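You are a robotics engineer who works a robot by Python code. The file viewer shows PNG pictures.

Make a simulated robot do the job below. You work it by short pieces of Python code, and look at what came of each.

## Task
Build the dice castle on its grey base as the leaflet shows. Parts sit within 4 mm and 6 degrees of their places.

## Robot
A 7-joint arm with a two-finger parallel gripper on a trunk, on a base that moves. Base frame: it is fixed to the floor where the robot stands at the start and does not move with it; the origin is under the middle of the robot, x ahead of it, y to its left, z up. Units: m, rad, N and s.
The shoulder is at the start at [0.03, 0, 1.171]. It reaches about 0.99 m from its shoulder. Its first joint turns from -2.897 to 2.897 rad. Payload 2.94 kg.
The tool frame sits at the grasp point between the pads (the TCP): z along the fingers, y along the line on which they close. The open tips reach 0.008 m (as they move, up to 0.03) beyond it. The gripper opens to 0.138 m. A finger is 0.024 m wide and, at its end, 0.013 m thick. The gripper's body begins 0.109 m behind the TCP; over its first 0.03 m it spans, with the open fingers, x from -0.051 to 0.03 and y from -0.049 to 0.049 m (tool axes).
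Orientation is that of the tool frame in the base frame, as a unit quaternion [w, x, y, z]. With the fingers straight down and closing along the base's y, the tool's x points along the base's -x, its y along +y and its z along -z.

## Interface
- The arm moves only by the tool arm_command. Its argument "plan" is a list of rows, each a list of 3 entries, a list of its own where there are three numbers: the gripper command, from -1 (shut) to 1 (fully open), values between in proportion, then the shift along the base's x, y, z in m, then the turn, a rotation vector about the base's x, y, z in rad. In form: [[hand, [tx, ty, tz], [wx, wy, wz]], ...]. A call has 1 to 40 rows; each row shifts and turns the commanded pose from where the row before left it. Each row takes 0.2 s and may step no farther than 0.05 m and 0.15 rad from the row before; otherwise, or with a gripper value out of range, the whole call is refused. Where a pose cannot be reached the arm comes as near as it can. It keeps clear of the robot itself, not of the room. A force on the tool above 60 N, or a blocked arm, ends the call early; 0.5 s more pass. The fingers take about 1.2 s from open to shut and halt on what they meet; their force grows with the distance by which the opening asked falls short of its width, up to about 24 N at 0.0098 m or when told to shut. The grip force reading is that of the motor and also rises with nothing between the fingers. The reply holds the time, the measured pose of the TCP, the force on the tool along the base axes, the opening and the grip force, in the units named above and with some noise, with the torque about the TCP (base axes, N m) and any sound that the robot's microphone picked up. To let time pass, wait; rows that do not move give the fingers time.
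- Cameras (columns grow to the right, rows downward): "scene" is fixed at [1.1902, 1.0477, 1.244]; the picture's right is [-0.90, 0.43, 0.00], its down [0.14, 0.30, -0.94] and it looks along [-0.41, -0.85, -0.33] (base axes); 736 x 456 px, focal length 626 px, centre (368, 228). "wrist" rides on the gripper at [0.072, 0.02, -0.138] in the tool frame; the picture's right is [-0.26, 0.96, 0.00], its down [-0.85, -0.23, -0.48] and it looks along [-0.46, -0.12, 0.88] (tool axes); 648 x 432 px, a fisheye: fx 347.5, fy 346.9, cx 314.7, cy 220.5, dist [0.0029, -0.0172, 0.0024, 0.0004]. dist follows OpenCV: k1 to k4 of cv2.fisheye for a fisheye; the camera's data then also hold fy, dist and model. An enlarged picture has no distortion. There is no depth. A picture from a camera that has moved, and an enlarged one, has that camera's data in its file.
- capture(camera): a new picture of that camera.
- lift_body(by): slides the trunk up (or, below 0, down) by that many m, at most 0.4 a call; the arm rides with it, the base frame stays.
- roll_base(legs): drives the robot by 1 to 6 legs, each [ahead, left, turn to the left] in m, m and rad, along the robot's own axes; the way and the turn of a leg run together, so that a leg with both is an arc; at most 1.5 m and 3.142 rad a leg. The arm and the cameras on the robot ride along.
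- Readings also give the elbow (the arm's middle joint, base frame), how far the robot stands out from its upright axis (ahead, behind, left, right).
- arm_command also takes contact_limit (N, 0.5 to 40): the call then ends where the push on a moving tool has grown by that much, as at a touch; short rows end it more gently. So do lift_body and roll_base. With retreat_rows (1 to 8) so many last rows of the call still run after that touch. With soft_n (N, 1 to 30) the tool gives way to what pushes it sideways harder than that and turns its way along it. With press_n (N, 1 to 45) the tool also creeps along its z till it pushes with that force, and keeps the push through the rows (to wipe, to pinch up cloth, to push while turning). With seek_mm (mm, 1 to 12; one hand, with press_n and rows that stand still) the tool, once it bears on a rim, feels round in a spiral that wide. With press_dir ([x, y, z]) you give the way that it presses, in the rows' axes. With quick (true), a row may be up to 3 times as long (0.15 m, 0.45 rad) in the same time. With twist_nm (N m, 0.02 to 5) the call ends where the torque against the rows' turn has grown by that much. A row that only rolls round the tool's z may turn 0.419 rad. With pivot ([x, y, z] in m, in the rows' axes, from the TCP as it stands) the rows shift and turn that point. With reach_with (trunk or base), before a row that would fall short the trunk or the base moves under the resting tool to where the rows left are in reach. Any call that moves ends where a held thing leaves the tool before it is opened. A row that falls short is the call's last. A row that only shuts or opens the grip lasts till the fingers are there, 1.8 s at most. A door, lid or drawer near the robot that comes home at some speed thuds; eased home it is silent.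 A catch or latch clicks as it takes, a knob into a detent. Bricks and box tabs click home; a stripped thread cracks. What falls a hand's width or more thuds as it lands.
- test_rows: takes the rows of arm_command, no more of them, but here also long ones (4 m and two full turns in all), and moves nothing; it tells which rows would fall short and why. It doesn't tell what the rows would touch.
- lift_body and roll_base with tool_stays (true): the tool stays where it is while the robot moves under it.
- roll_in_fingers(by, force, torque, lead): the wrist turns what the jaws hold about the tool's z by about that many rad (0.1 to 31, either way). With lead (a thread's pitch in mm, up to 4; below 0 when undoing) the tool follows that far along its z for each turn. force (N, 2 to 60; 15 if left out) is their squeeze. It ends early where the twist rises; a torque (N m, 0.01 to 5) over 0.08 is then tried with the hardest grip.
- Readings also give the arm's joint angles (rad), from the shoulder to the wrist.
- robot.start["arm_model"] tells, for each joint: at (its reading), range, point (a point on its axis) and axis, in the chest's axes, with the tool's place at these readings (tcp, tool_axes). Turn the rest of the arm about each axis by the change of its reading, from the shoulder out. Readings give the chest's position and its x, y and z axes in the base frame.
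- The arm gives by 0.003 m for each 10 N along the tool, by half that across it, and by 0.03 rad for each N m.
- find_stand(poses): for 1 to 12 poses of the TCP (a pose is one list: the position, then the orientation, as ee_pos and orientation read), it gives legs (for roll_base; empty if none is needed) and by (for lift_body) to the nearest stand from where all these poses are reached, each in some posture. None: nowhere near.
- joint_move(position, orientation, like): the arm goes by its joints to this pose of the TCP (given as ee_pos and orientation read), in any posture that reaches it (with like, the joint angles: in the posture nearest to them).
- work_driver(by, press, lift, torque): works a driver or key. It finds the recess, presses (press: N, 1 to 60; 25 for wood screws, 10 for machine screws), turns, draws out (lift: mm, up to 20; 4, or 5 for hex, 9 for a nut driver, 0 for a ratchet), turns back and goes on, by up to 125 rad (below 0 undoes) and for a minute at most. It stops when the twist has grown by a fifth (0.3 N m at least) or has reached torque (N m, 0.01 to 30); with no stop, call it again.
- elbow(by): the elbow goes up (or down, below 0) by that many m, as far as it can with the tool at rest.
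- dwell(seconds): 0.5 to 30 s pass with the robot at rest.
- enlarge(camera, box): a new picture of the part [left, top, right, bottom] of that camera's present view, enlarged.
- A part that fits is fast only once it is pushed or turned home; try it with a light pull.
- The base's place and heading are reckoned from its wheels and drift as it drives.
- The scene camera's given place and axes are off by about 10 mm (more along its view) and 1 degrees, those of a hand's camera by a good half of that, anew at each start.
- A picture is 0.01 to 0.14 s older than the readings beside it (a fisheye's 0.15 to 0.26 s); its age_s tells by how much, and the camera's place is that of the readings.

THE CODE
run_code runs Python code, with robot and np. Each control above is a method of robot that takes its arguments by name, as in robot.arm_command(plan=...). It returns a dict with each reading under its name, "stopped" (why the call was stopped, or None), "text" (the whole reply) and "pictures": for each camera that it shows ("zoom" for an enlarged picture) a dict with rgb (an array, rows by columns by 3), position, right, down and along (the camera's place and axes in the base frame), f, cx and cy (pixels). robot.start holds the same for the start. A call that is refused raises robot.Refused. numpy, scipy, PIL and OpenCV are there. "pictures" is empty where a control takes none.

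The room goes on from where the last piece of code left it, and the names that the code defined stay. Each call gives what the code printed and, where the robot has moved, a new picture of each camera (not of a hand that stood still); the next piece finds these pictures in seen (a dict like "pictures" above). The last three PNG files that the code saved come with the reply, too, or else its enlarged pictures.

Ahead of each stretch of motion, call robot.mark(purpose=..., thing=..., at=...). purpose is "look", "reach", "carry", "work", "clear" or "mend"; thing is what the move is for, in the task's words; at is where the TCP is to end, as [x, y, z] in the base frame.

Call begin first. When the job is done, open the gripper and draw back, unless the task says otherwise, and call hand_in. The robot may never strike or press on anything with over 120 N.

Request:
begin()

```text
The code runs in /workdir/runs/start0.
t: 0.0
ee_pos: [0.396, -0.2485, 1.0801]
orientation: [0.0, 0.0, 1.0, 0.0]
contact_force: [1.1, 0.0, 0.3]
wrist_torque: [0.0, 0.01, 0.03]
opening: 0.1382
grasp_force: 0.0
joint angles: [0.628, 0.267, 0.037, 1.866, -0.012, 1.009, -0.586]
elbow: [0.135, -0.0731, 1.5089]
trunk travel left (down, up): [-0.392, 0.062]
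robot x, y, heading: [0.001, -0.0025, -0.006]
stands out: [0.447, 0.283, 0.283, 0.342]
chest position: [-0.0005, 0.0007, 1.1714]
chest axes: [[1.0, 0.0, 0.0], [0.0, 1.0, 0.0], [0.0, 0.0, 1.0]]
at 0 s; pictures: scene, wrist
```

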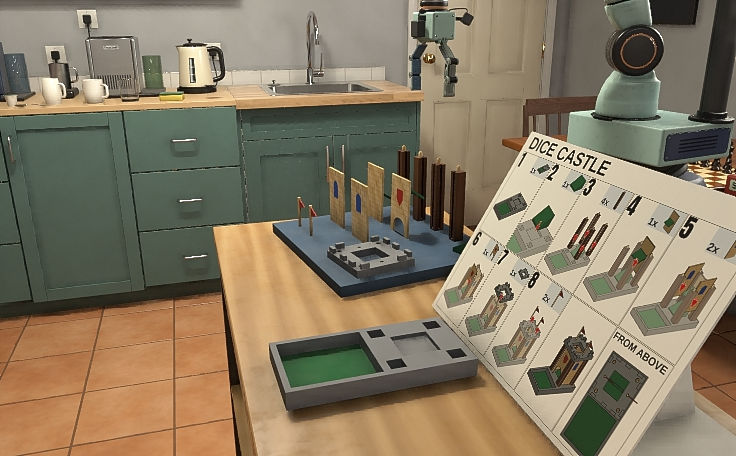

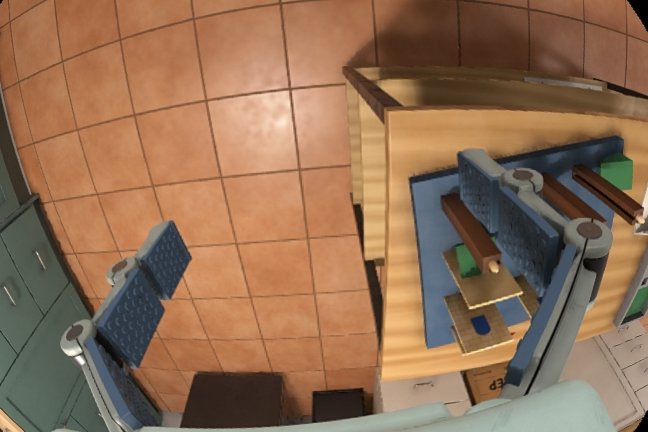

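```python
from PIL import Image
import cv2, json
print({k:(v if k not in('pictures','text') else None) for k,v in robot.start.items()})
def save(p,name):
    Image.fromarray(p['rgb']).save(name)
def zoom(cam,box,name):
    r=robot.enlarge(camera=cam,box=box)
    p=r['pictures']['zoom']; save(p,name); return p
p=zoom('scene',[430,125,736,456],'a.png')
print({k:v for k,v in p.items() if k!='rgb'}, p['rgb'].shape)
p=zoom('scene',[480,150,630,280],'b.png')
p=zoom('scene',[260,130,480,300],'c.png')
```

```text
{'stopped': None, 'text': None, 't': 0.0, 'ee_pos': [0.396, -0.2485, 1.0801], 'orientation': [0.0, 0.0, 1.0, 0.0], 'contact_force': [1.1, 0.0, 0.3], 'wrist_torque': [0.0, 0.01, 0.03], 'opening': 0.1382, 'grasp_force': 0.0, 'joint angles': [0.628, 0.267, 0.037, 1.866, -0.012, 1.009, -0.586], 'elbow': [0.135, -0.0731, 1.5089], 'trunk travel left (down, up)': [-0.392, 0.062], 'robot x, y, heading': [0.001, -0.0025, -0.006], 'stands out': [0.447, 0.283, 0.283, 0.342], 'chest position': [-0.0005, 0.0007, 1.1714], 'chest axes': [[1.0, 0.0, 0.0], [0.0, 1.0, 0.0], [0.0, 0.0, 1.0]], 'pictures': None, 'arm_model': {'at': [0.62902, 0.26686, 0.03752, 1.86611, -0.01169, 1.0088, -0.58643], 'range': [[-2.86234, 2.86234], [-1.46608, 2.05949], [-2.56563, 2.56563], [0.03491, 2.56563], [-2.86234, 2.86234], [-2.00713, 2.00713], [-3.00197, 3.00197]], 'point': [[0.03, 0.0, -0.14], [0.03, 0.0, 0.0], [0.053, -0.0168, 0.1042], [0.1342, -0.0742, 0.3382], [0.2281, -0.1371, 0.3075], [0.3958, -0.2486, 0.1807], [0.3958, -0.2486, 0.1107]], 'axis': [[0.0, 0.0, -1.0], [0.5883, 0.8086, 0.0], [0.2132, -0.1552, 0.9646], [0.5587, 0.8293, 0.0099], [0.7048, -0.4684, -0.5328], [0.5536, 0.8328, 0.0], [0.0001, 0.0, -1.0]], 'slides': [False, False, False, False, False, False, False], 'tcp': [0.3958, -0.2486, -0.0913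], 'tool_axes': [[-1.0, 0.0001, -0.0001], [0.0001, 1.0, 0.0], [0.0001, 0.0, -1.0]]}}
{'position': array([1.1902, 1.0477, 1.244 ]), 'right': array([-0.901 ,  0.4338,  0.    ]), 'down': array([ 0.1434,  0.2978, -0.9438]), 'along': array([-0.4094, -0.8504, -0.3305]), 'f': 863.0, 'cx': 229.0, 'cy': 141.9, 'age_s': 0.05} (456, 736, 3)
at 0 s; pictures: a.png, b.png, c.png
```

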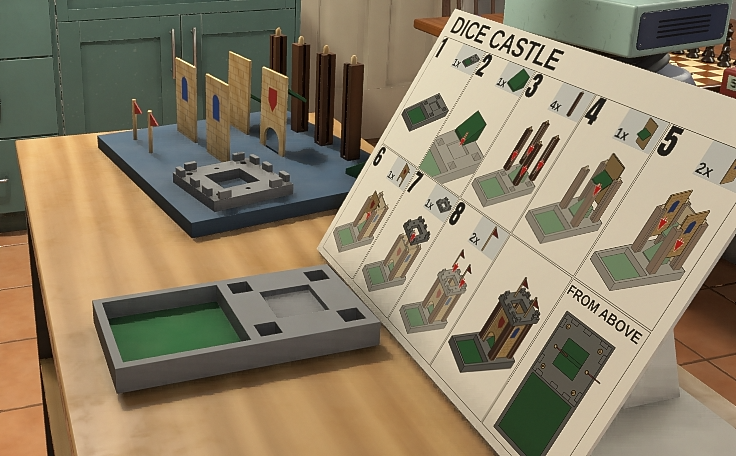

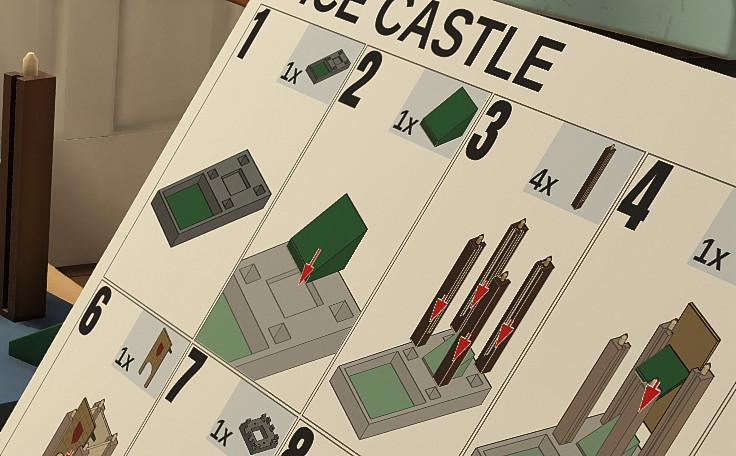

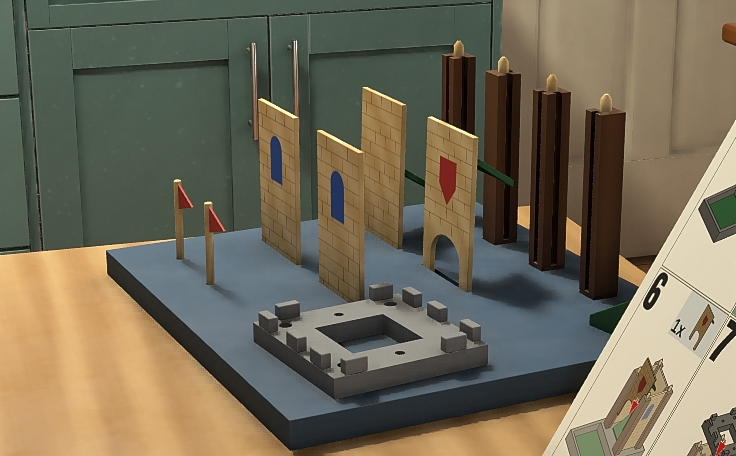

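```python
p=zoom('scene',[570,190,736,345],'a.png')
p=zoom('scene',[435,230,585,370],'b.png')
p=zoom('scene',[510,315,680,456],'c.png')
```

```text
at 0 s; pictures: a.png, b.png, c.png
```

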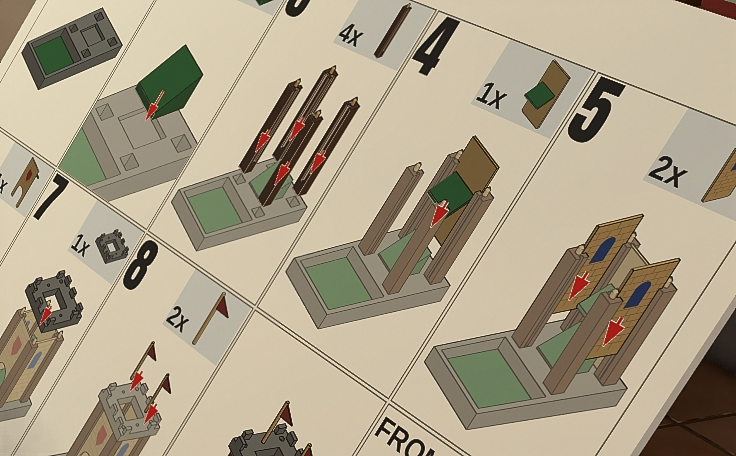

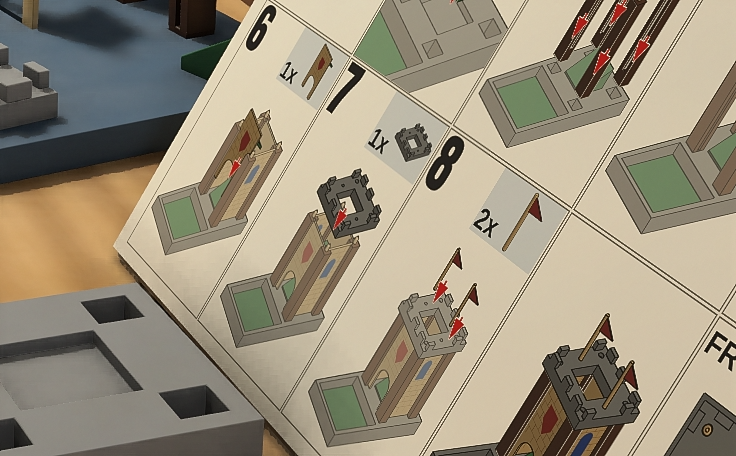

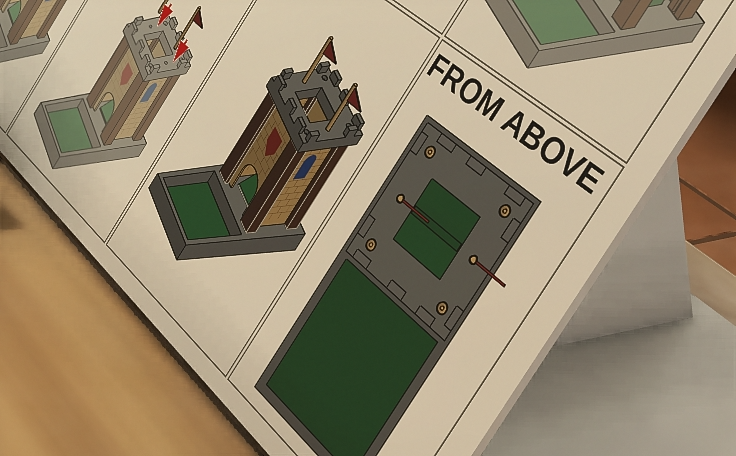

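```python
S0=robot.start['pictures']['scene']
print({k:v for k,v in S0.items() if k!='rgb'})
def mosaic(box,k=6):
    x0,y0,x1,y1=box
    W=int((x1-x0)*k);H=int((y1-y0)*k)
    out=np.zeros((H,W,3),np.float32);wt=np.zeros((H,W,1),np.float32)
    tw,th=736/k,456/k
    nx=int(np.ceil((x1-x0)/(tw-4)));ny=int(np.ceil((y1-y0)/(th-4)))
    F=S0['f']*k;CX=(S0['cx']-x0)*k;CY=(S0['cy']-y0)*k
    for xa in (np.linspace(x0,x1-tw,nx) if nx>1 else [(x0+x1-tw)/2]):
        for ya in (np.linspace(y0,y1-th,ny) if ny>1 else [(y0+y1-th)/2]):
            p=robot.enlarge(camera='scene',box=[float(xa),float(ya),float(xa+tw),float(ya+th)])['pictures']['zoom']
            s=F/p['f']
            M=np.array([[s,0,CX-s*p['cx']+0.5*(s-1)],[0,s,CY-s*p['cy']+0.5*(s-1)]])
            a=cv2.warpAffine(p['rgb'].astype(np.float32),M,(W,H),flags=cv2.INTER_CUBIC,borderMode=cv2.BORDER_REPLICATE)
            m=cv2.warpAffine(np.ones((456,736),np.float32),M,(W,H),flags=cv2.INTER_NEAREST)[...,None]
            out+=a*m;wt+=m
    rgb=np.clip(out/np.maximum(wt,1),0,255).astype(np.uint8)
    return dict(rgb=rgb,f=F,cx=CX,cy=CY,position=S0['position'],right=S0['right'],down=S0['down'],along=S0['along'],box=box,k=k)
M0=mosaic([250,120,736,456])
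print(M0['rgb'].shape)
k=6
def toM(pts): return (np.array(pts,np.float32)-np.array([250,120],np.float32))*6
Image.fromarray(M0['rgb']).save('M0.png')
Image.fromarray(M0['rgb'][:, 1050:]).resize((933,1008)).save('a.png')
```

```text
{'position': array([1.1902, 1.0477, 1.244 ]), 'right': array([-0.901 ,  0.4338,  0.    ]), 'down': array([ 0.1434,  0.2978, -0.9438]), 'along': array([-0.4094, -0.8504, -0.3305]), 'f': 626.4, 'cx': 368.0, 'cy': 228.0, 'age_s': 0.05}
(2016, 2916, 3)
at 0 s; pictures: a.png
```

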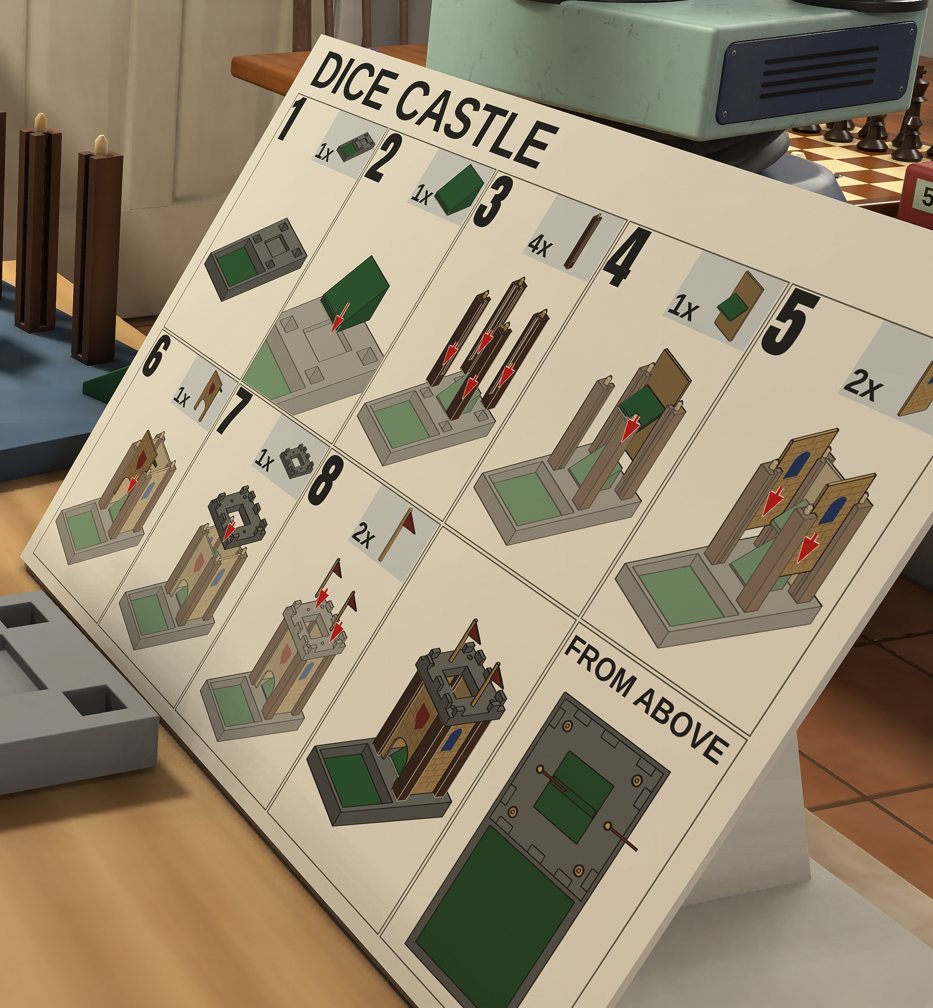

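```python
src=np.array([[298,94],[782,283],[381,935],[34,553]],np.float32)*2+np.array([1050,0],np.float32)
# aspect from homography
K=np.array([[M0['f'],0,M0['cx']],[0,M0['f'],M0['cy']],[0,0,1]])
H=cv2.getPerspectiveTransform(np.array([[0,0],[1,0],[1,1],[0,1]],np.float32),src)
A=np.linalg.inv(K)@H
asp=np.linalg.norm(A[:,0])/np.linalg.norm(A[:,1]);print(asp, A[:,0]@A[:,1]/np.linalg.norm(A[:,0])/np.linalg.norm(A[:,1]))
Hh=1900;Ww=Hh*asp
Hm=cv2.getPerspectiveTransform(src,np.array([[0,0],[Ww,0],[Ww,Hh],[0,Hh]],np.float32))
L=cv2.warpPerspective(M0['rgb'],Hm,(int(Ww*1.26),Hh),flags=cv2.INTER_CUBIC)
w=int(Ww/4)
Image.fromarray(L[:950,:3*w]).save('a.png')
Image.fromarray(L[:950,3*w:]).save('b.png')
Image.fromarray(L[950:,:3*w]).save('c.png')
```

```text
1.214948794891032 0.03361376770615033
at 0 s; pictures: a.png, b.png, c.png
```

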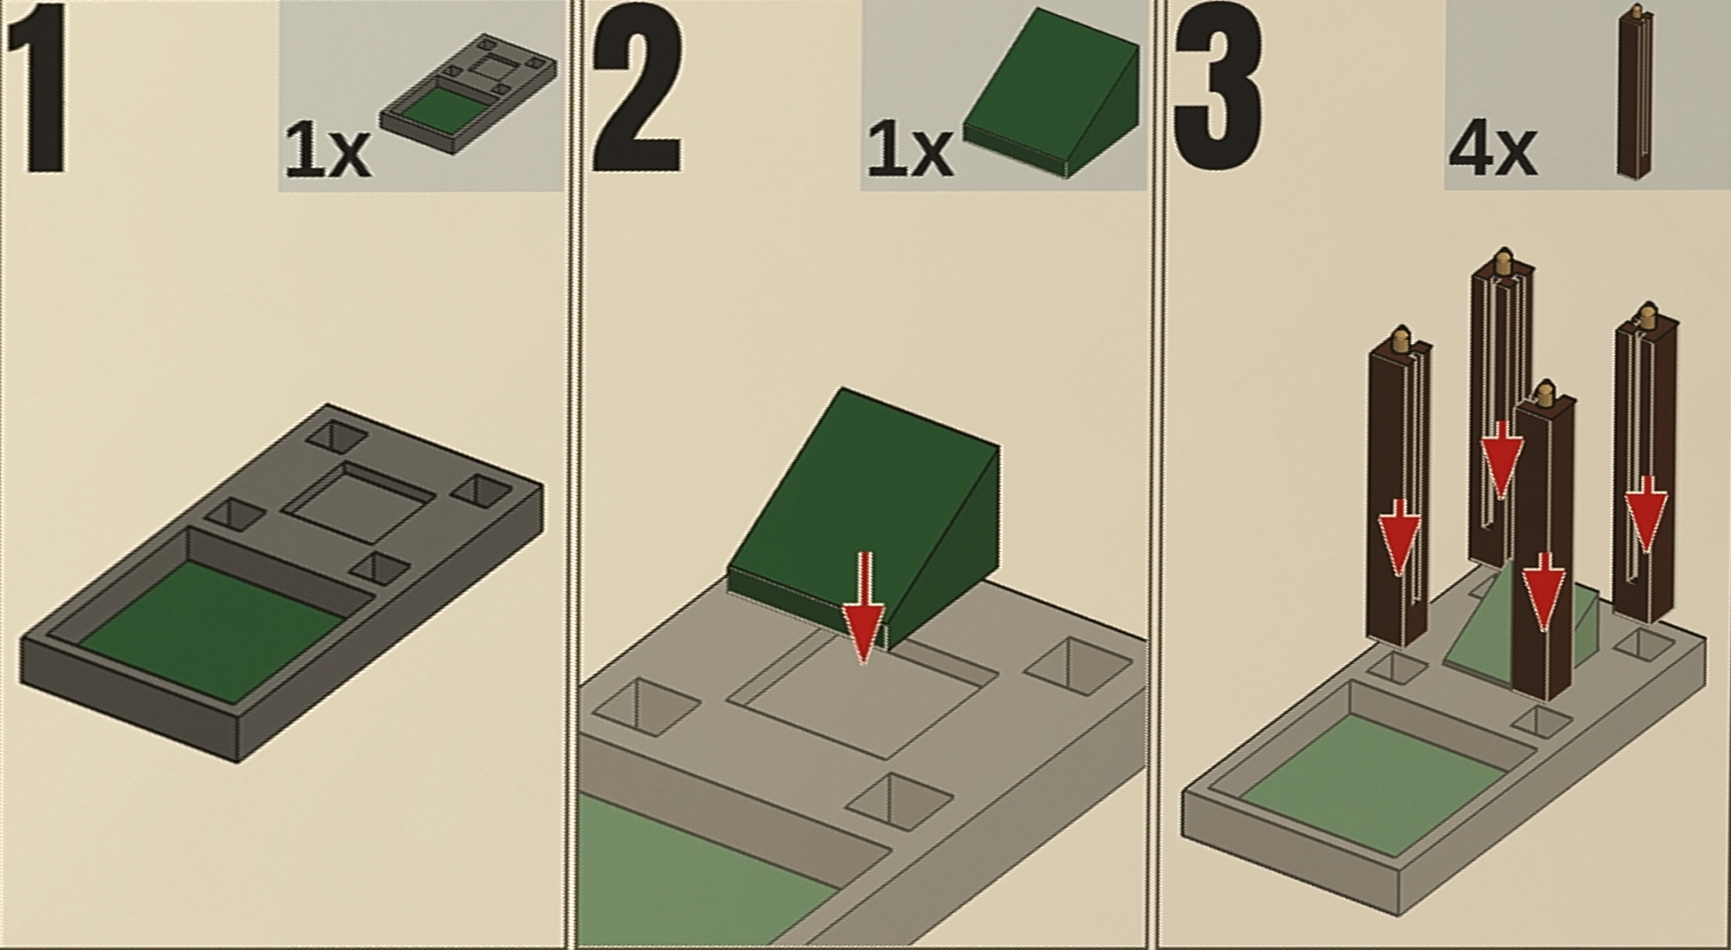

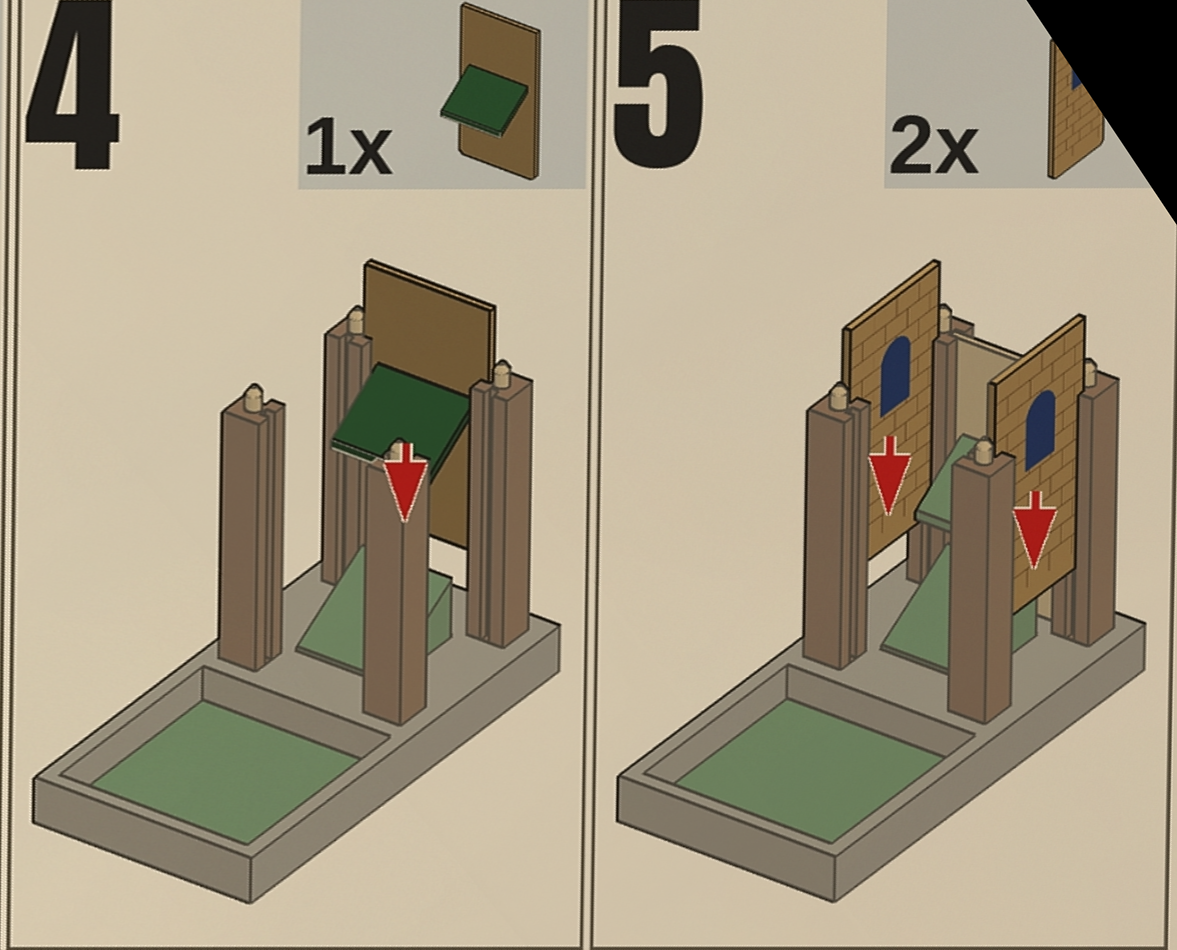

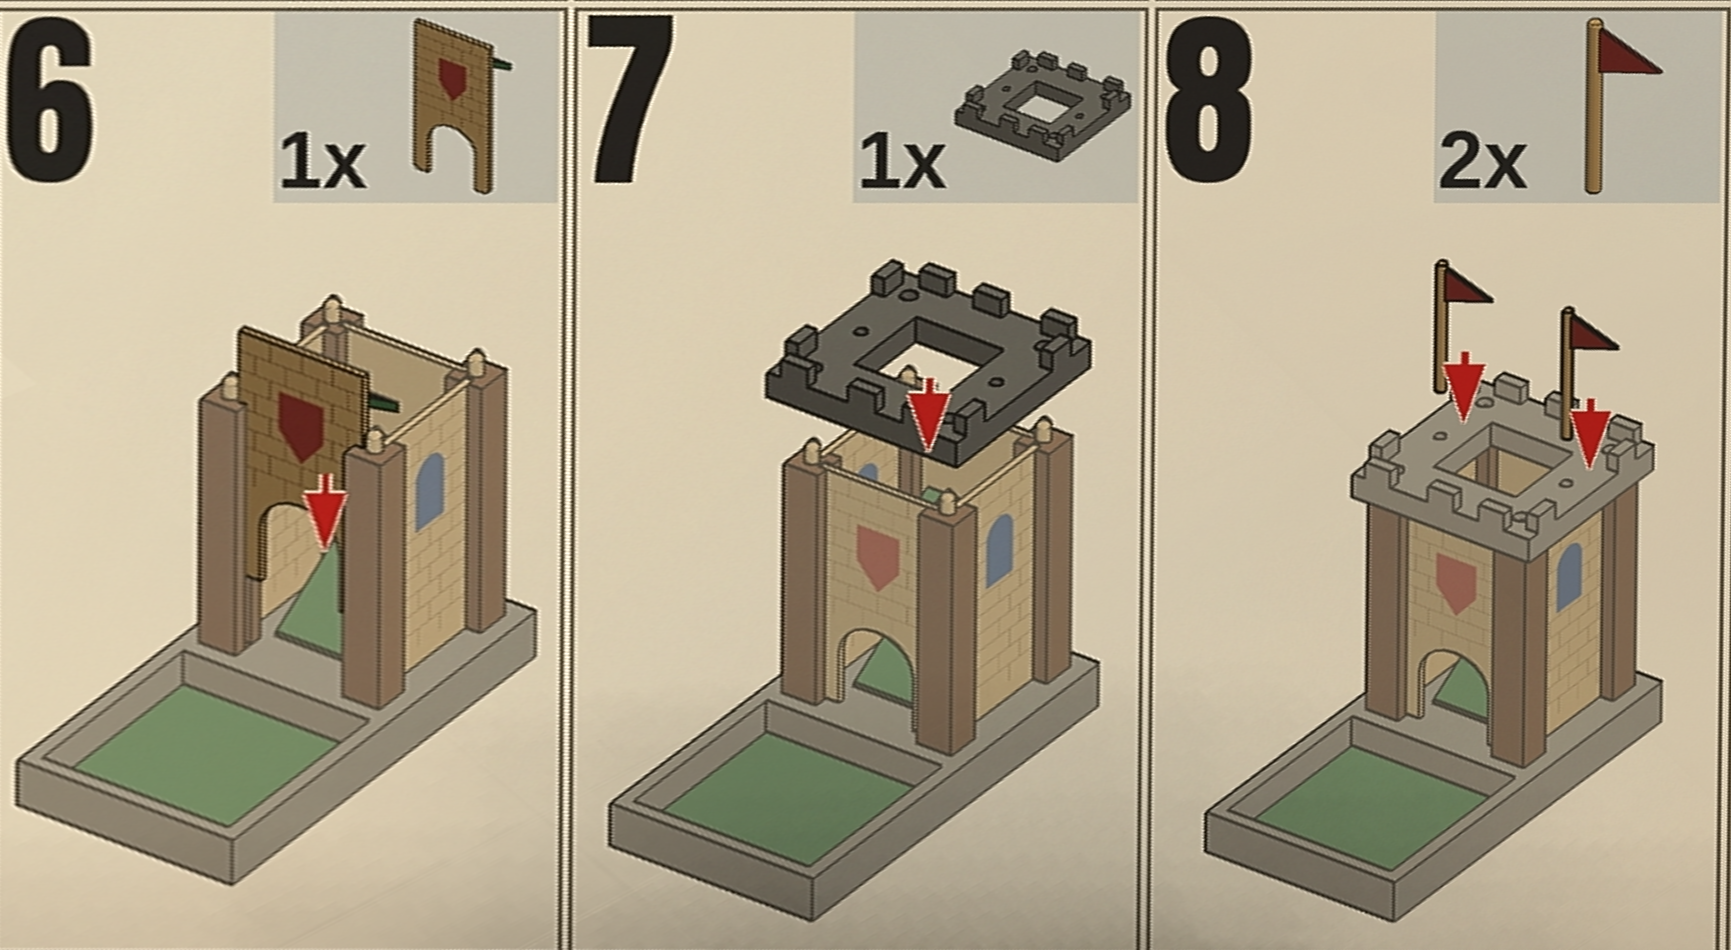

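```python
Image.fromarray(L[950:,3*w:]).save('a.png')
def cropM(M,box,name,s=1):
    x0,y0,x1,y1=box
    im=Image.fromarray(M['rgb'][y0:y1,x0:x1])
    if s!=1: im=im.resize((int(im.width*s),int(im.height*s)),Image.BICUBIC)
    im.save(name)
cropM(M0,[100,100,1400,1150],'b.png')
cropM(M0,[100,1150,1400,1800],'c.png')
```

```text
at 0 s; pictures: a.png, b.png, c.png
```

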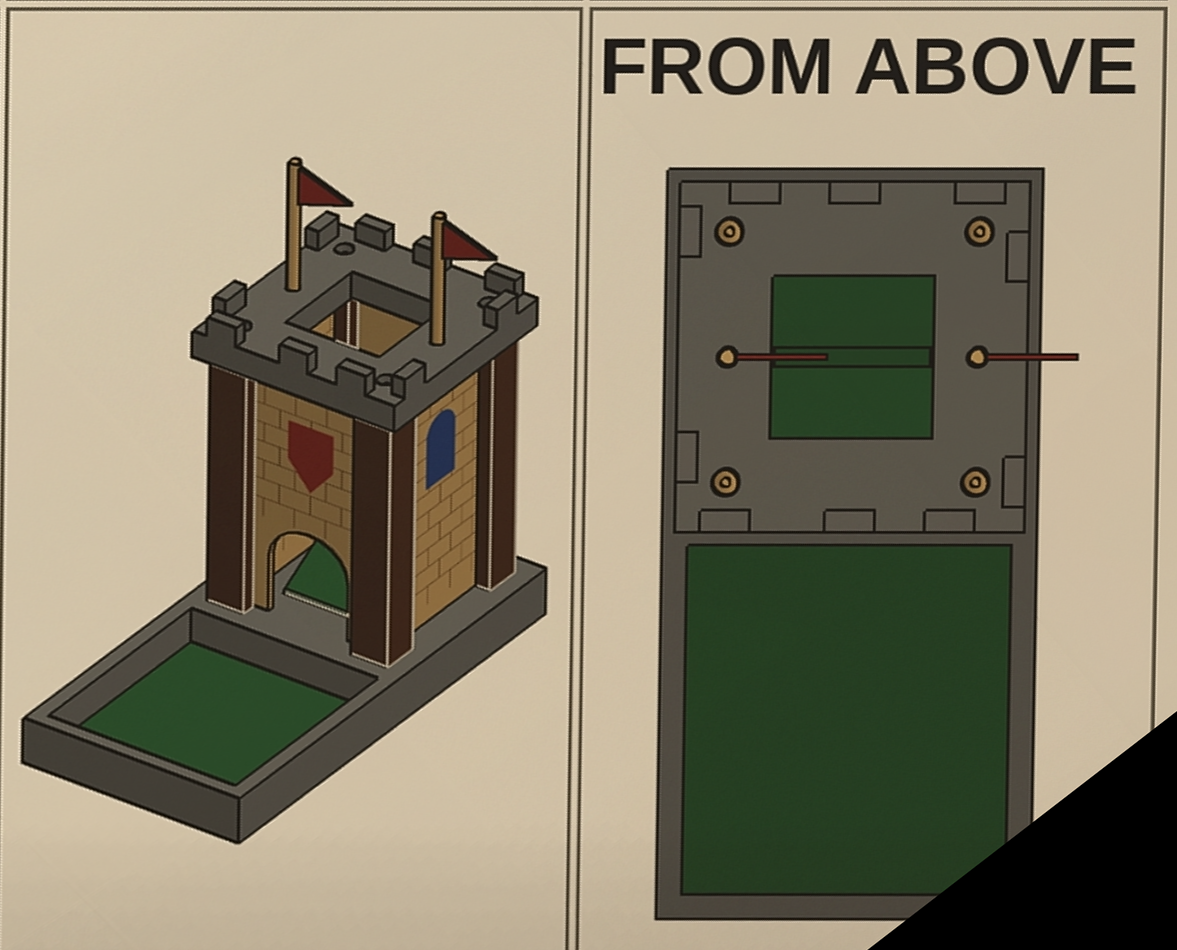

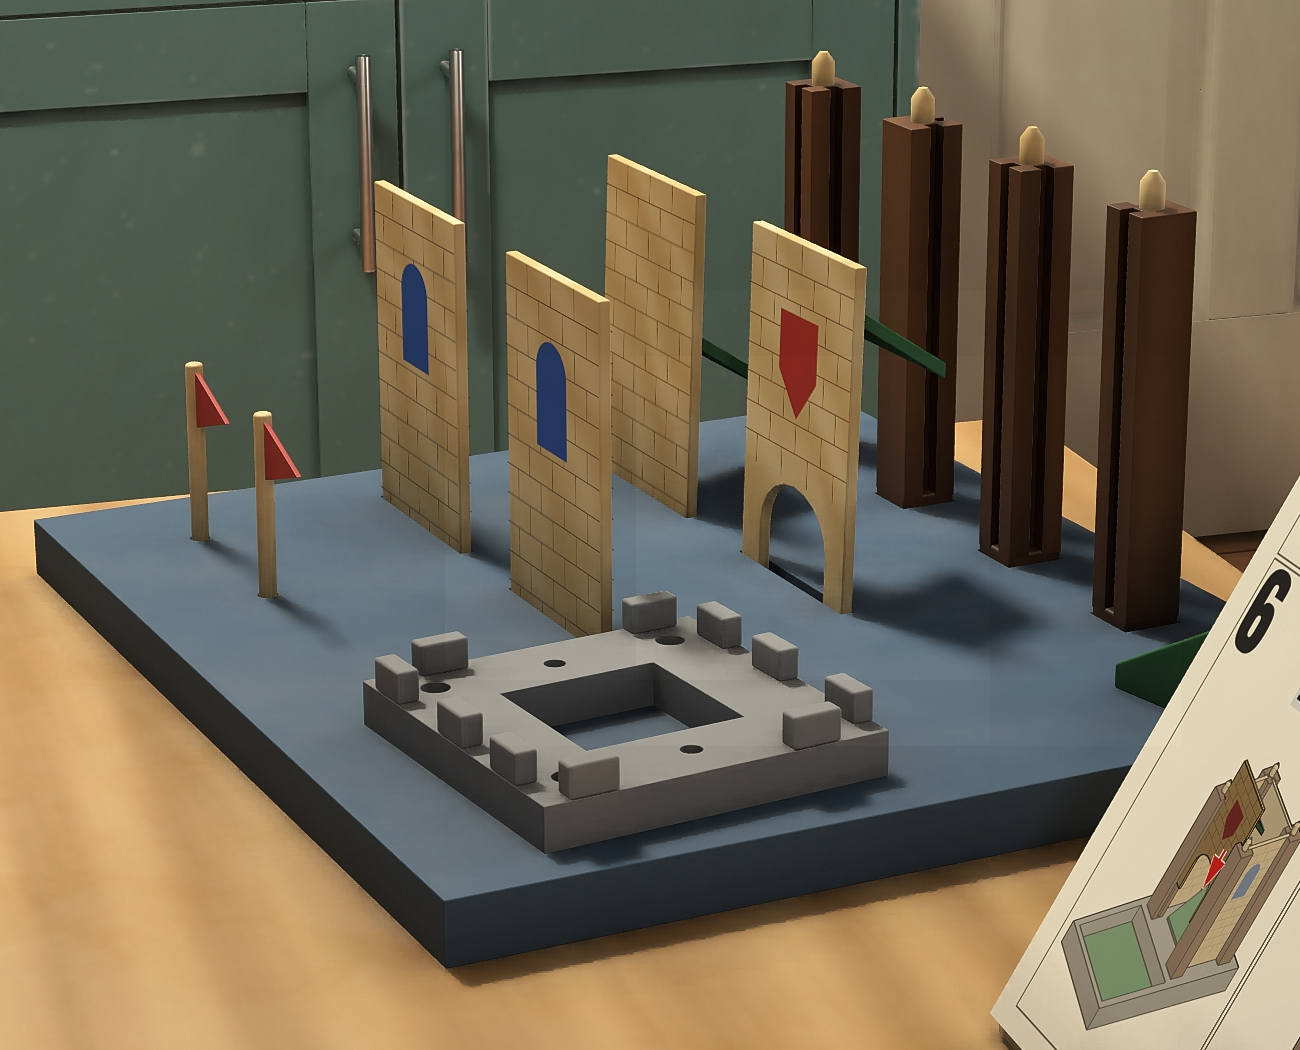

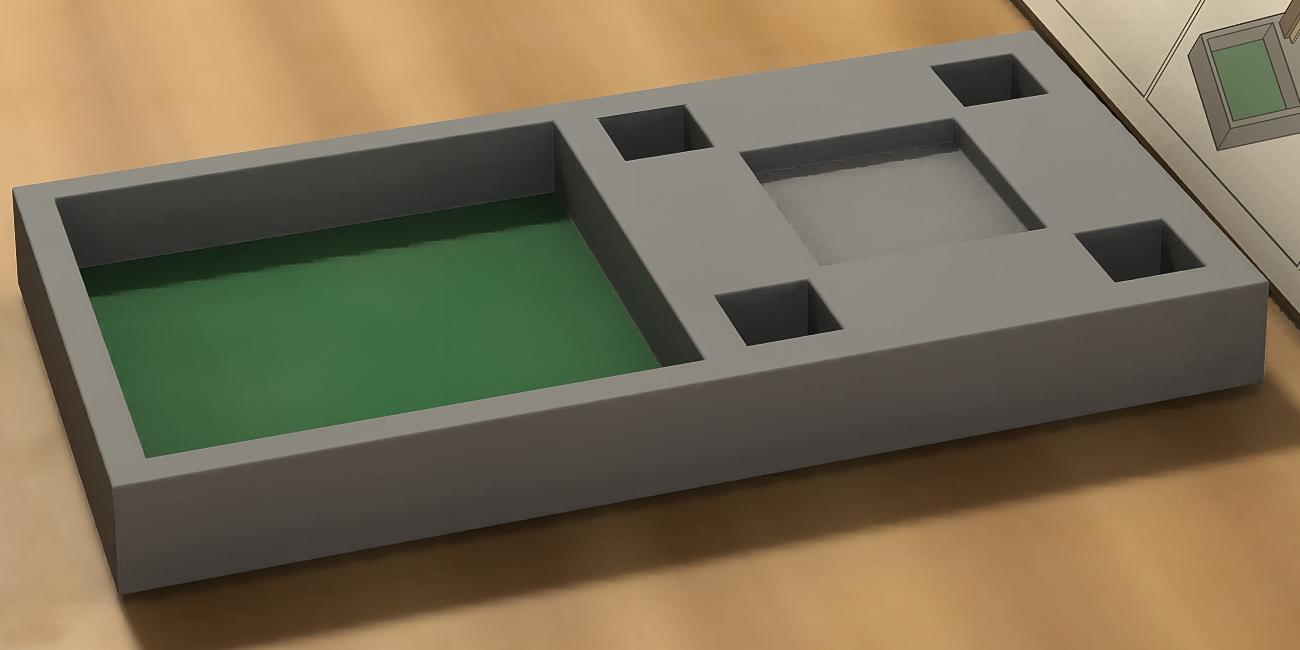

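```python
W0=robot.start['pictures']['wrist']
print({k:v for k,v in W0.items() if k!='rgb'})
Z0=zoom('wrist',[380,100,648,380],'a.png');print({k:v for k,v in Z0.items() if k!='rgb'},Z0['rgb'].shape)
Z1=zoom('wrist',[400,160,560,370],'b.png');print({k:v for k,v in Z1.items() if k!='rgb'})
Z2=zoom('wrist',[540,120,648,240],'c.png');print({k:v for k,v in Z2.items() if k!='rgb'})
```

```text
{'position': array([ 0.3217, -0.2288,  1.2169]), 'right': array([2.624e-01, 9.649e-01, 1.000e-04]), 'down': array([ 0.8488, -0.2309,  0.4757]), 'along': array([ 0.459 , -0.1246, -0.8797]), 'f': 347.5, 'cx': 314.7, 'cy': 220.5, 'fy': 346.9, 'dist': array([ 0.0029, -0.0172,  0.0024,  0.0004]), 'model': 'fisheye', 'age_s': 0.237}
{'position': array([ 0.3217, -0.2288,  1.2169]), 'right': array([2.624e-01, 9.649e-01, 1.000e-04]), 'down': array([ 0.8488, -0.2309,  0.4757]), 'along': array([ 0.459 , -0.1246, -0.8797]), 'f': 432.5, 'cx': -82.4, 'cy': 272.5, 'age_s': 0.237} (648, 648, 3)
{'position': array([ 0.3217, -0.2288,  1.2169]), 'right': array([2.624e-01, 9.649e-01, 1.000e-04]), 'down': array([ 0.8488, -0.2309,  0.4757]), 'along': array([ 0.459 , -0.1246, -0.8797]), 'f': 824.6, 'cx': -165.9, 'cy': 176.7, 'age_s': 0.237}
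{'position': array([ 0.3217, -0.2288,  1.2169]), 'right': array([2.624e-01, 9.649e-01, 1.000e-04]), 'down': array([ 0.8488, -0.2309,  0.4757]), 'along': array([ 0.459 , -0.1246, -0.8797]), 'f': 832.6, 'cx': -633.3, 'cy': 481.7, 'age_s': 0.237}
at 0 s; pictures: a.png, b.png, c.png
```

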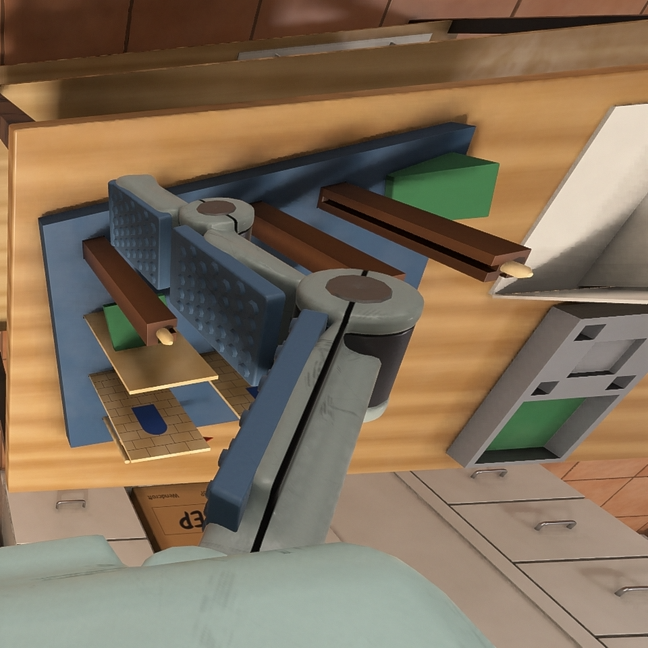

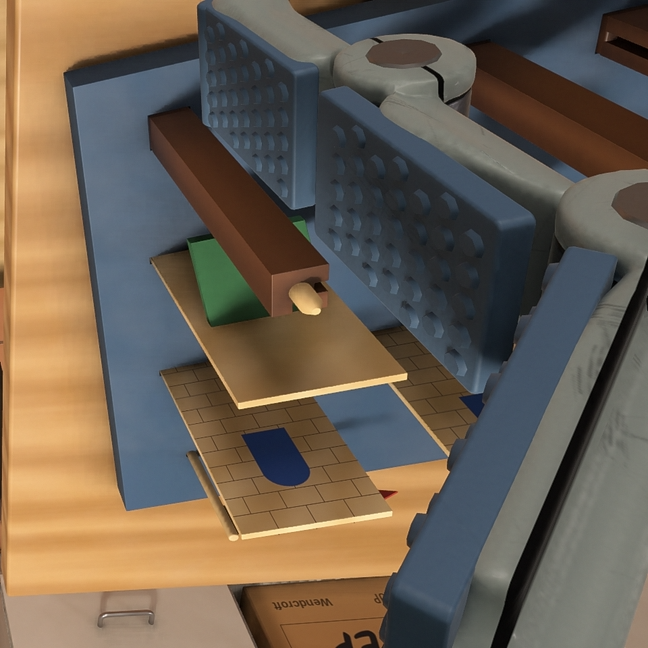

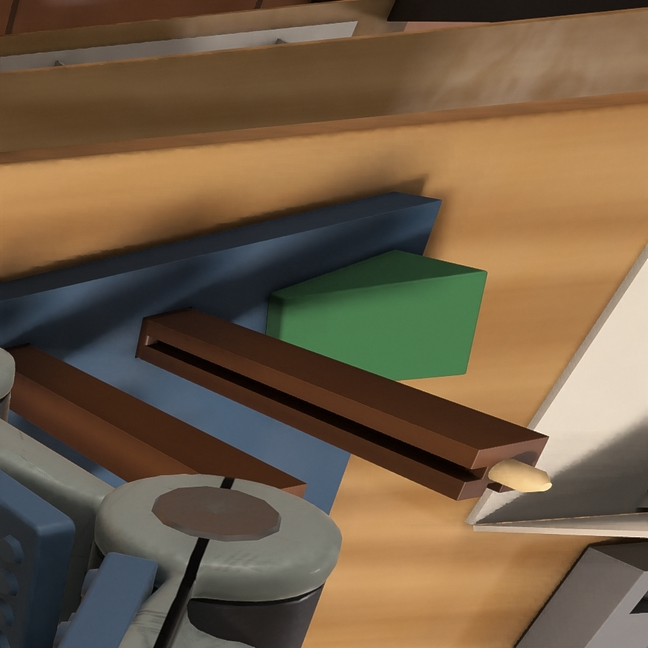

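```python
np.set_printoptions(precision=4,suppress=True,linewidth=150)
from scipy.spatial.transform import Rotation as Rot
from scipy.optimize import least_squares
def ray(p,u,v):
    d=p['right']*(u-p['cx'])/p['f']+p['down']*(v-p['cy'])/p['f']+p['along']
    return np.array(p['position'],float),d/np.linalg.norm(d)
def tri(*obs):
    A=np.zeros((3,3));b=np.zeros(3);rs=[]
    for p,uv in obs:
        o,d=ray(p,*uv);P=np.eye(3)-np.outer(d,d);A+=P;b+=P@o;rs.append((o,P))
    X=np.linalg.solve(A,b)
    return X,[round(float(np.linalg.norm(P@(X-o))),4) for o,P in rs]
def onz(p,uv,z):
    o,d=ray(p,*uv);return o+d*(z-o[2])/d[2]
t=lambda u,v:(u+100,v+100)
bb=lambda u,v:(u+100,v+1150)
for n,a,b in [('peg1',t(823,52),(Z1,(313,308))),('peg4',t(1153,171),(Z2,(548,485))),('bw-',t(611,156),(Z1,(240,405))),('bw+',t(702,195),(Z1,(406,377))),
 ('sw-',t(379,181),(Z1,(243,536))),('sw+',t(461,222),(Z1,(391,514))),('tray',t(35,520),(Z1,(125,510))),('flag1',t(194,364),(Z1,(233,538))),
 ('base+x-y',bb(12,188),(Z0,(468,470))),('base-x-y',bb(1033,30),(Z0,(580,317)))]:
    print(n,*tri((M0,a),b))
```

```text
peg1 [ 0.5507 -0.1059  0.9696] [0.0006, 0.0006]
peg4 [0.5542 0.1138 0.9742] [0.0021, 0.0021]
bw- [ 0.6276 -0.1213  0.9372] [0.0015, 0.0015]
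bw+ [ 0.6279 -0.0507  0.9388] [0.0017, 0.0017]
sw- [ 0.7158 -0.1233  0.9379] [0.0025, 0.0025]
sw+ [ 0.7158 -0.0535  0.9395] [0.0027, 0.0027]
tray [ 0.8334 -0.1577  0.8214] [0.0021, 0.0021]
flag1 [ 0.7901 -0.1095  0.8858] [0.0027, 0.0027]
base+x-y [0.9968 0.3444 0.836 ] [0.0023, 0.0023]
base-x-y [0.7576 0.3806 0.8358] [0.001, 0.001]
at 0 s; pictures: none, as the robot has not moved
```

```python
zt=0.82
for n,uv in dict(c1=(35,520),c2=(444,901),c3=(865,413),top_a=(545,852),top_b=(888,776),top_c=(364,724),ramp=(1116,688),fl1=(200,540),fl2=(268,596),p4=(1126,631),p4b=(1179,623),p4c=(1092,612)).items():
    print(n,onz(M0,t(*uv),zt))
def height(p,uvb,uvt,zb):
    B=onz(p,uvb,zb);o,d=ray(p,*uvt);s=((B-o)[:2]@d[:2])/(d[:2]@d[:2]);return (o+s*d)[2]
print('table from tray',height(M0,t(444,901),t(447,968),zt))
print('top h',height(M0,t(545,852),t(544,806),zt), 'post',height(M0,t(1126,631),t(1142,217),zt))
for zb in (0.82,0.825,0.83):
    P={n:onz(M0,bb(*uv),zb) for n,uv in dict(a=(12,188),b=(1033,30),c=(1269,281),d=(113,488)).items()}
    print(zb,P,np.linalg.norm(P['a']-P['b']),np.linalg.norm(P['c']-P['d']),np.linalg.norm(P['c']-P['b']),np.linalg.norm(P['a']-P['d']),height(M0,bb(113,488),bb(119,596),zb))
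holes=dict(h1=[(597,118),(684,105),(714,147),(626,161)],h2=[(930,66),(1012,54),(1048,94),(965,107)],h3=[(714,295),(808,279),(844,329),(748,346)],h4=[(1074,234),(1163,219),(1206,266),(1116,282)],rp=[(739,152),(954,118),(1047,228),(820,266)])
for n,v in holes.items():
    P=np.array([onz(M0,bb(*uv),0.825) for uv in v]);print(n,P.mean(0),np.linalg.norm(P-np.roll(P,1,0),axis=1),np.degrees(np.arctan2(*(P[0]-P[1])[1::-1])))
# leaflet
for n,uv in dict(bl=(20*2+1050,560*2),bm=(430*2+1050,1005*2)).items(): print(n,onz(M0,uv,0.803))
# table corners
for uv in [(213,226),(250,456)]: print(onz(S0,uv,0.8))
for uv in [(10,128),(9,491),(648,70)]: print(onz(Z0,uv,0.8))
for uv in [(495,295),(614,105)]: print('leaflet', onz(Z0,uv,0.8))
print(onz(Z2,(441,200),0.82),onz(Z2,(393,251),0.82),onz(Z2,(270,293),0.82))
```

```text
c1 [ 0.8322 -0.1566  0.82  ]
c2 [0.8295 0.1966 0.82  ]
c3 [ 0.5095 -0.1409  0.82  ]
top_a [0.7914 0.179  0.82  ]
top_b [0.6786 0.1729 0.82  ]
top_c [0.8007 0.0693 0.82  ]
ramp [0.5805 0.1425 0.82  ]
fl1 [ 0.7876 -0.1116  0.82  ]
fl2 [ 0.7866 -0.0488  0.82  ]
p4 [0.5501 0.1015 0.82  ]
p4b [0.5306 0.1027 0.82  ]
p4c [0.5504 0.0819 0.82  ]
table from tray 0.8001028926228946
top h 0.8338494722932595 post 0.9565874887155403
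0.82 {'a': array([0.988 , 0.3201, 0.82  ]), 'b': array([0.7416, 0.3541, 0.82  ]), 'c': array([0.7575, 0.4749, 0.82  ]), 'd': array([1.005 , 0.4407, 0.82  ])} 0.24874628221553616 0.24988905357203922 0.12187752246501968 0.12178060737078672 0.795156741020089
0.825 {'a': array([0.9904, 0.3287, 0.825 ]), 'b': array([0.7469, 0.3623, 0.825 ]), 'c': array([0.7626, 0.4817, 0.825 ]), 'd': array([1.0072, 0.4478, 0.825 ])} 0.24581295341582451 0.24694224869501055 0.12044028753029058 0.12034451530273493 0.8004497039797579
0.83 {'a': array([0.9928, 0.3372, 0.83  ]), 'b': array([0.7522, 0.3705, 0.83  ]), 'c': array([0.7677, 0.4884, 0.83  ]), 'd': array([1.0094, 0.455 , 0.83  ])} 0.24287962461611307 0.24399544381798163 0.11900305259556172 0.11890842323468313 0.8057426669394266
h1 [0.851  0.3679 0.825 ] [0.0209 0.021  0.0207 0.0209] -8.61089374710801
h2 [0.7696 0.3793 0.825 ] [0.021  0.0208 0.0208 0.0208] -8.91728010961508
h3 [0.8618 0.4475 0.825 ] [0.0207 0.0211 0.0207 0.0211] -8.065291153764187
h4 [0.7802 0.4592 0.825 ] [0.0208 0.0211 0.0206 0.021 ] -8.22426693598105
rp [0.8157 0.4134 0.825 ] [0.0515 0.0522 0.0516 0.0525] -8.155425890630818
bl [0.7159 0.2925 0.803 ]
bm [0.7669 0.6518 0.803 ]
[ 0.9368 -0.2521  0.8   ]
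[1.0667 0.5051 0.8   ]
[ 0.4146 -0.1651  0.8   ]
[ 0.9368 -0.2531  0.8   ]
[0.5126 0.3813 0.8   ]
leaflet [0.7379 0.3328 0.8   ]
leaflet [0.5383 0.3663 0.8   ]
[0.5164 0.2284 0.82  ] [0.5365 0.2142 0.82  ] [0.5433 0.1629 0.82  ]
at 0 s; pictures: none, as the robot has not moved
```

```python
G0=zoom('scene',[380,0,520,105],'a.png')
Z3=zoom('wrist',[330,20,648,160],'b.png')
Z4=zoom('wrist',[590,130,648,350],'c.png')
print({k:v for k,v in Z4.items() if k!='rgb'})
# leaflet plane from homography
Rc=np.c_[S0['right'],S0['down'],S0['along']]
def lp(u,v,s): return S0['position']+s*Rc@A@np.array([u,v,1])
Hi=np.linalg.inv(H)
def uv(px): 
    q=Hi@np.array([*px,1]);return q[:2]/q[2]
bl=uv((20*2+1050,558*2));tl=uv((321*2+1050,35*2));rr=uv((933*2+1050,505*2));print(bl,tl,rr)
d=Rc@A@np.array([*bl,1]);s=(0.804-S0['position'][2])/d[2]
print(lp(*bl,s),lp(*tl,s),lp(rr[0],tl[1],s),lp(rr[0],bl[1],s))
```

```text
{'position': array([ 0.3217, -0.2288,  1.2169]), 'right': array([0.2624, 0.9649, 0.0001]), 'down': array([ 0.8488, -0.2309,  0.4757]), 'along': array([ 0.459 , -0.1246, -0.8797]), 'f': 624.9, 'cx': -495.5, 'cy': 258.6, 'age_s': 0.237}
[-0.0285  1.0284] [-0.027  -0.1178] [1.2876 0.1688]
[0.7157 0.2922 0.804 ] [0.5578 0.306  1.0683] [0.6269 0.73   1.0715] [0.7849 0.7167 0.8071]
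at 0 s; pictures: a.png, b.png, c.png
```

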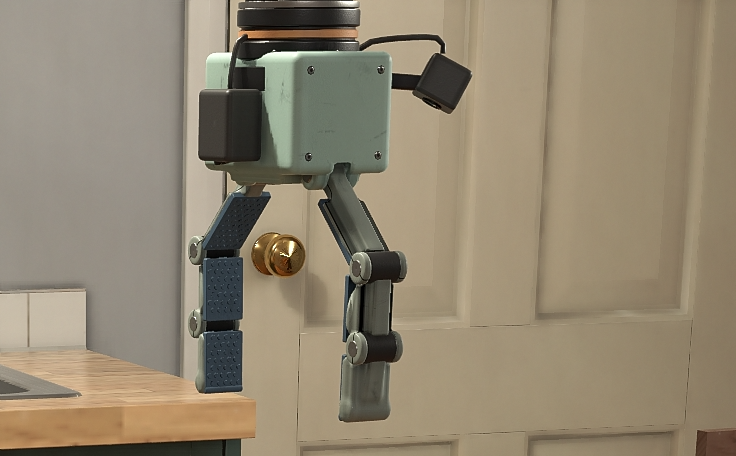

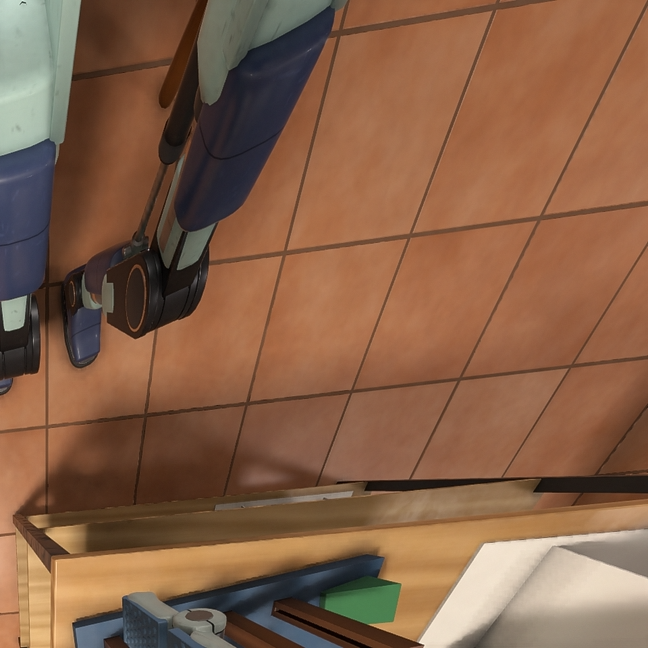

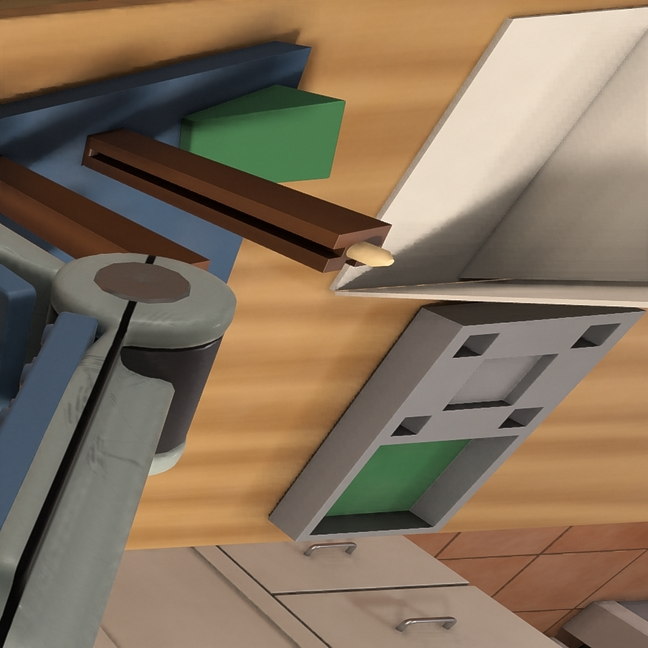

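```python
R0=Rot.from_quat([0,1,0,0])
def Ryaw(deg): return Rot.from_euler('z',deg,degrees=True)*R0
def q(R): 
    x=R.as_quat();return [float(x[3]),float(x[0]),float(x[1]),float(x[2])]
def fromq(o): return Rot.from_quat([o[1],o[2],o[3],o[0]])
poses=[([0.556,0.168,0.86],-90),([0.816,0.413,0.86],-8),([0.862,0.4475,1.0],-8),([0.856,0.408,1.10],-98),([0.788,-0.11,0.89],-90),([0.716,-0.088,0.95],-90),([0.55,-0.106,0.96],0),([0.82,0.455,1.08],-98)]
print(robot.find_stand(poses=[p+q(Ryaw(y)) for p,y in poses])['text'])
am=robot.start['arm_model']
def fk(qq):
    T=np.eye(4);pts=[]
    for i in range(7):
        a=np.array(am['axis'][i]);a=a/np.linalg.norm(a);p=np.array(am['point'][i])
        pts.append((T@np.r_[p,1])[:3])
        R=Rot.from_rotvec(a*(qq[i]-am['at'][i])).as_matrix();M=np.eye(4);M[:3,:3]=R;M[:3,3]=p-R@p;T=T@M
    return (T@np.r_[am['tcp'],1])[:3],T[:3,:3]@np.array(am['tool_axes']).T,np.array(pts)
for e in (0.035,0.2,0.4,0.6,0.8,1.0,1.2):
    qq=np.array(am['at']);qq[3]=e;print(e,np.linalg.norm(fk(qq)[2][5]-[0.03,0,0]))
sh=np.array([0.21,0.285,1.171])
for p,y in poses: print(p,np.linalg.norm(np.array(p)+[0,0,0.272]-sh))
r=robot.capture(camera='wrist');print(r['text'],r.keys())
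```

```text
legs: None
by: None
0.035 0.7110250324034125
0.2 0.7132259397725029
0.4 0.7093915684116109
0.6 0.698470600156315
0.8 0.6805722213229546
1.0 0.6558753870942204
1.2 0.624627048904504
[0.556, 0.168, 0.86] 0.367322746368912
[0.816, 0.413, 0.86] 0.6205972929364098
[0.862, 0.4475, 1.0] 0.6794933774511714
[0.856, 0.408, 1.1] 0.6876379861525976
[0.788, -0.11, 0.89] 0.7001357011322877
[0.716, -0.088, 0.95] 0.6306869270882345
[0.55, -0.106, 0.96] 0.5217298151342321
[0.82, 0.455, 1.08] 0.6586053446488269
taken dict_keys(['stopped', 'text', 'taken', 'pictures'])
at 0 s; pictures: scene, wrist
```

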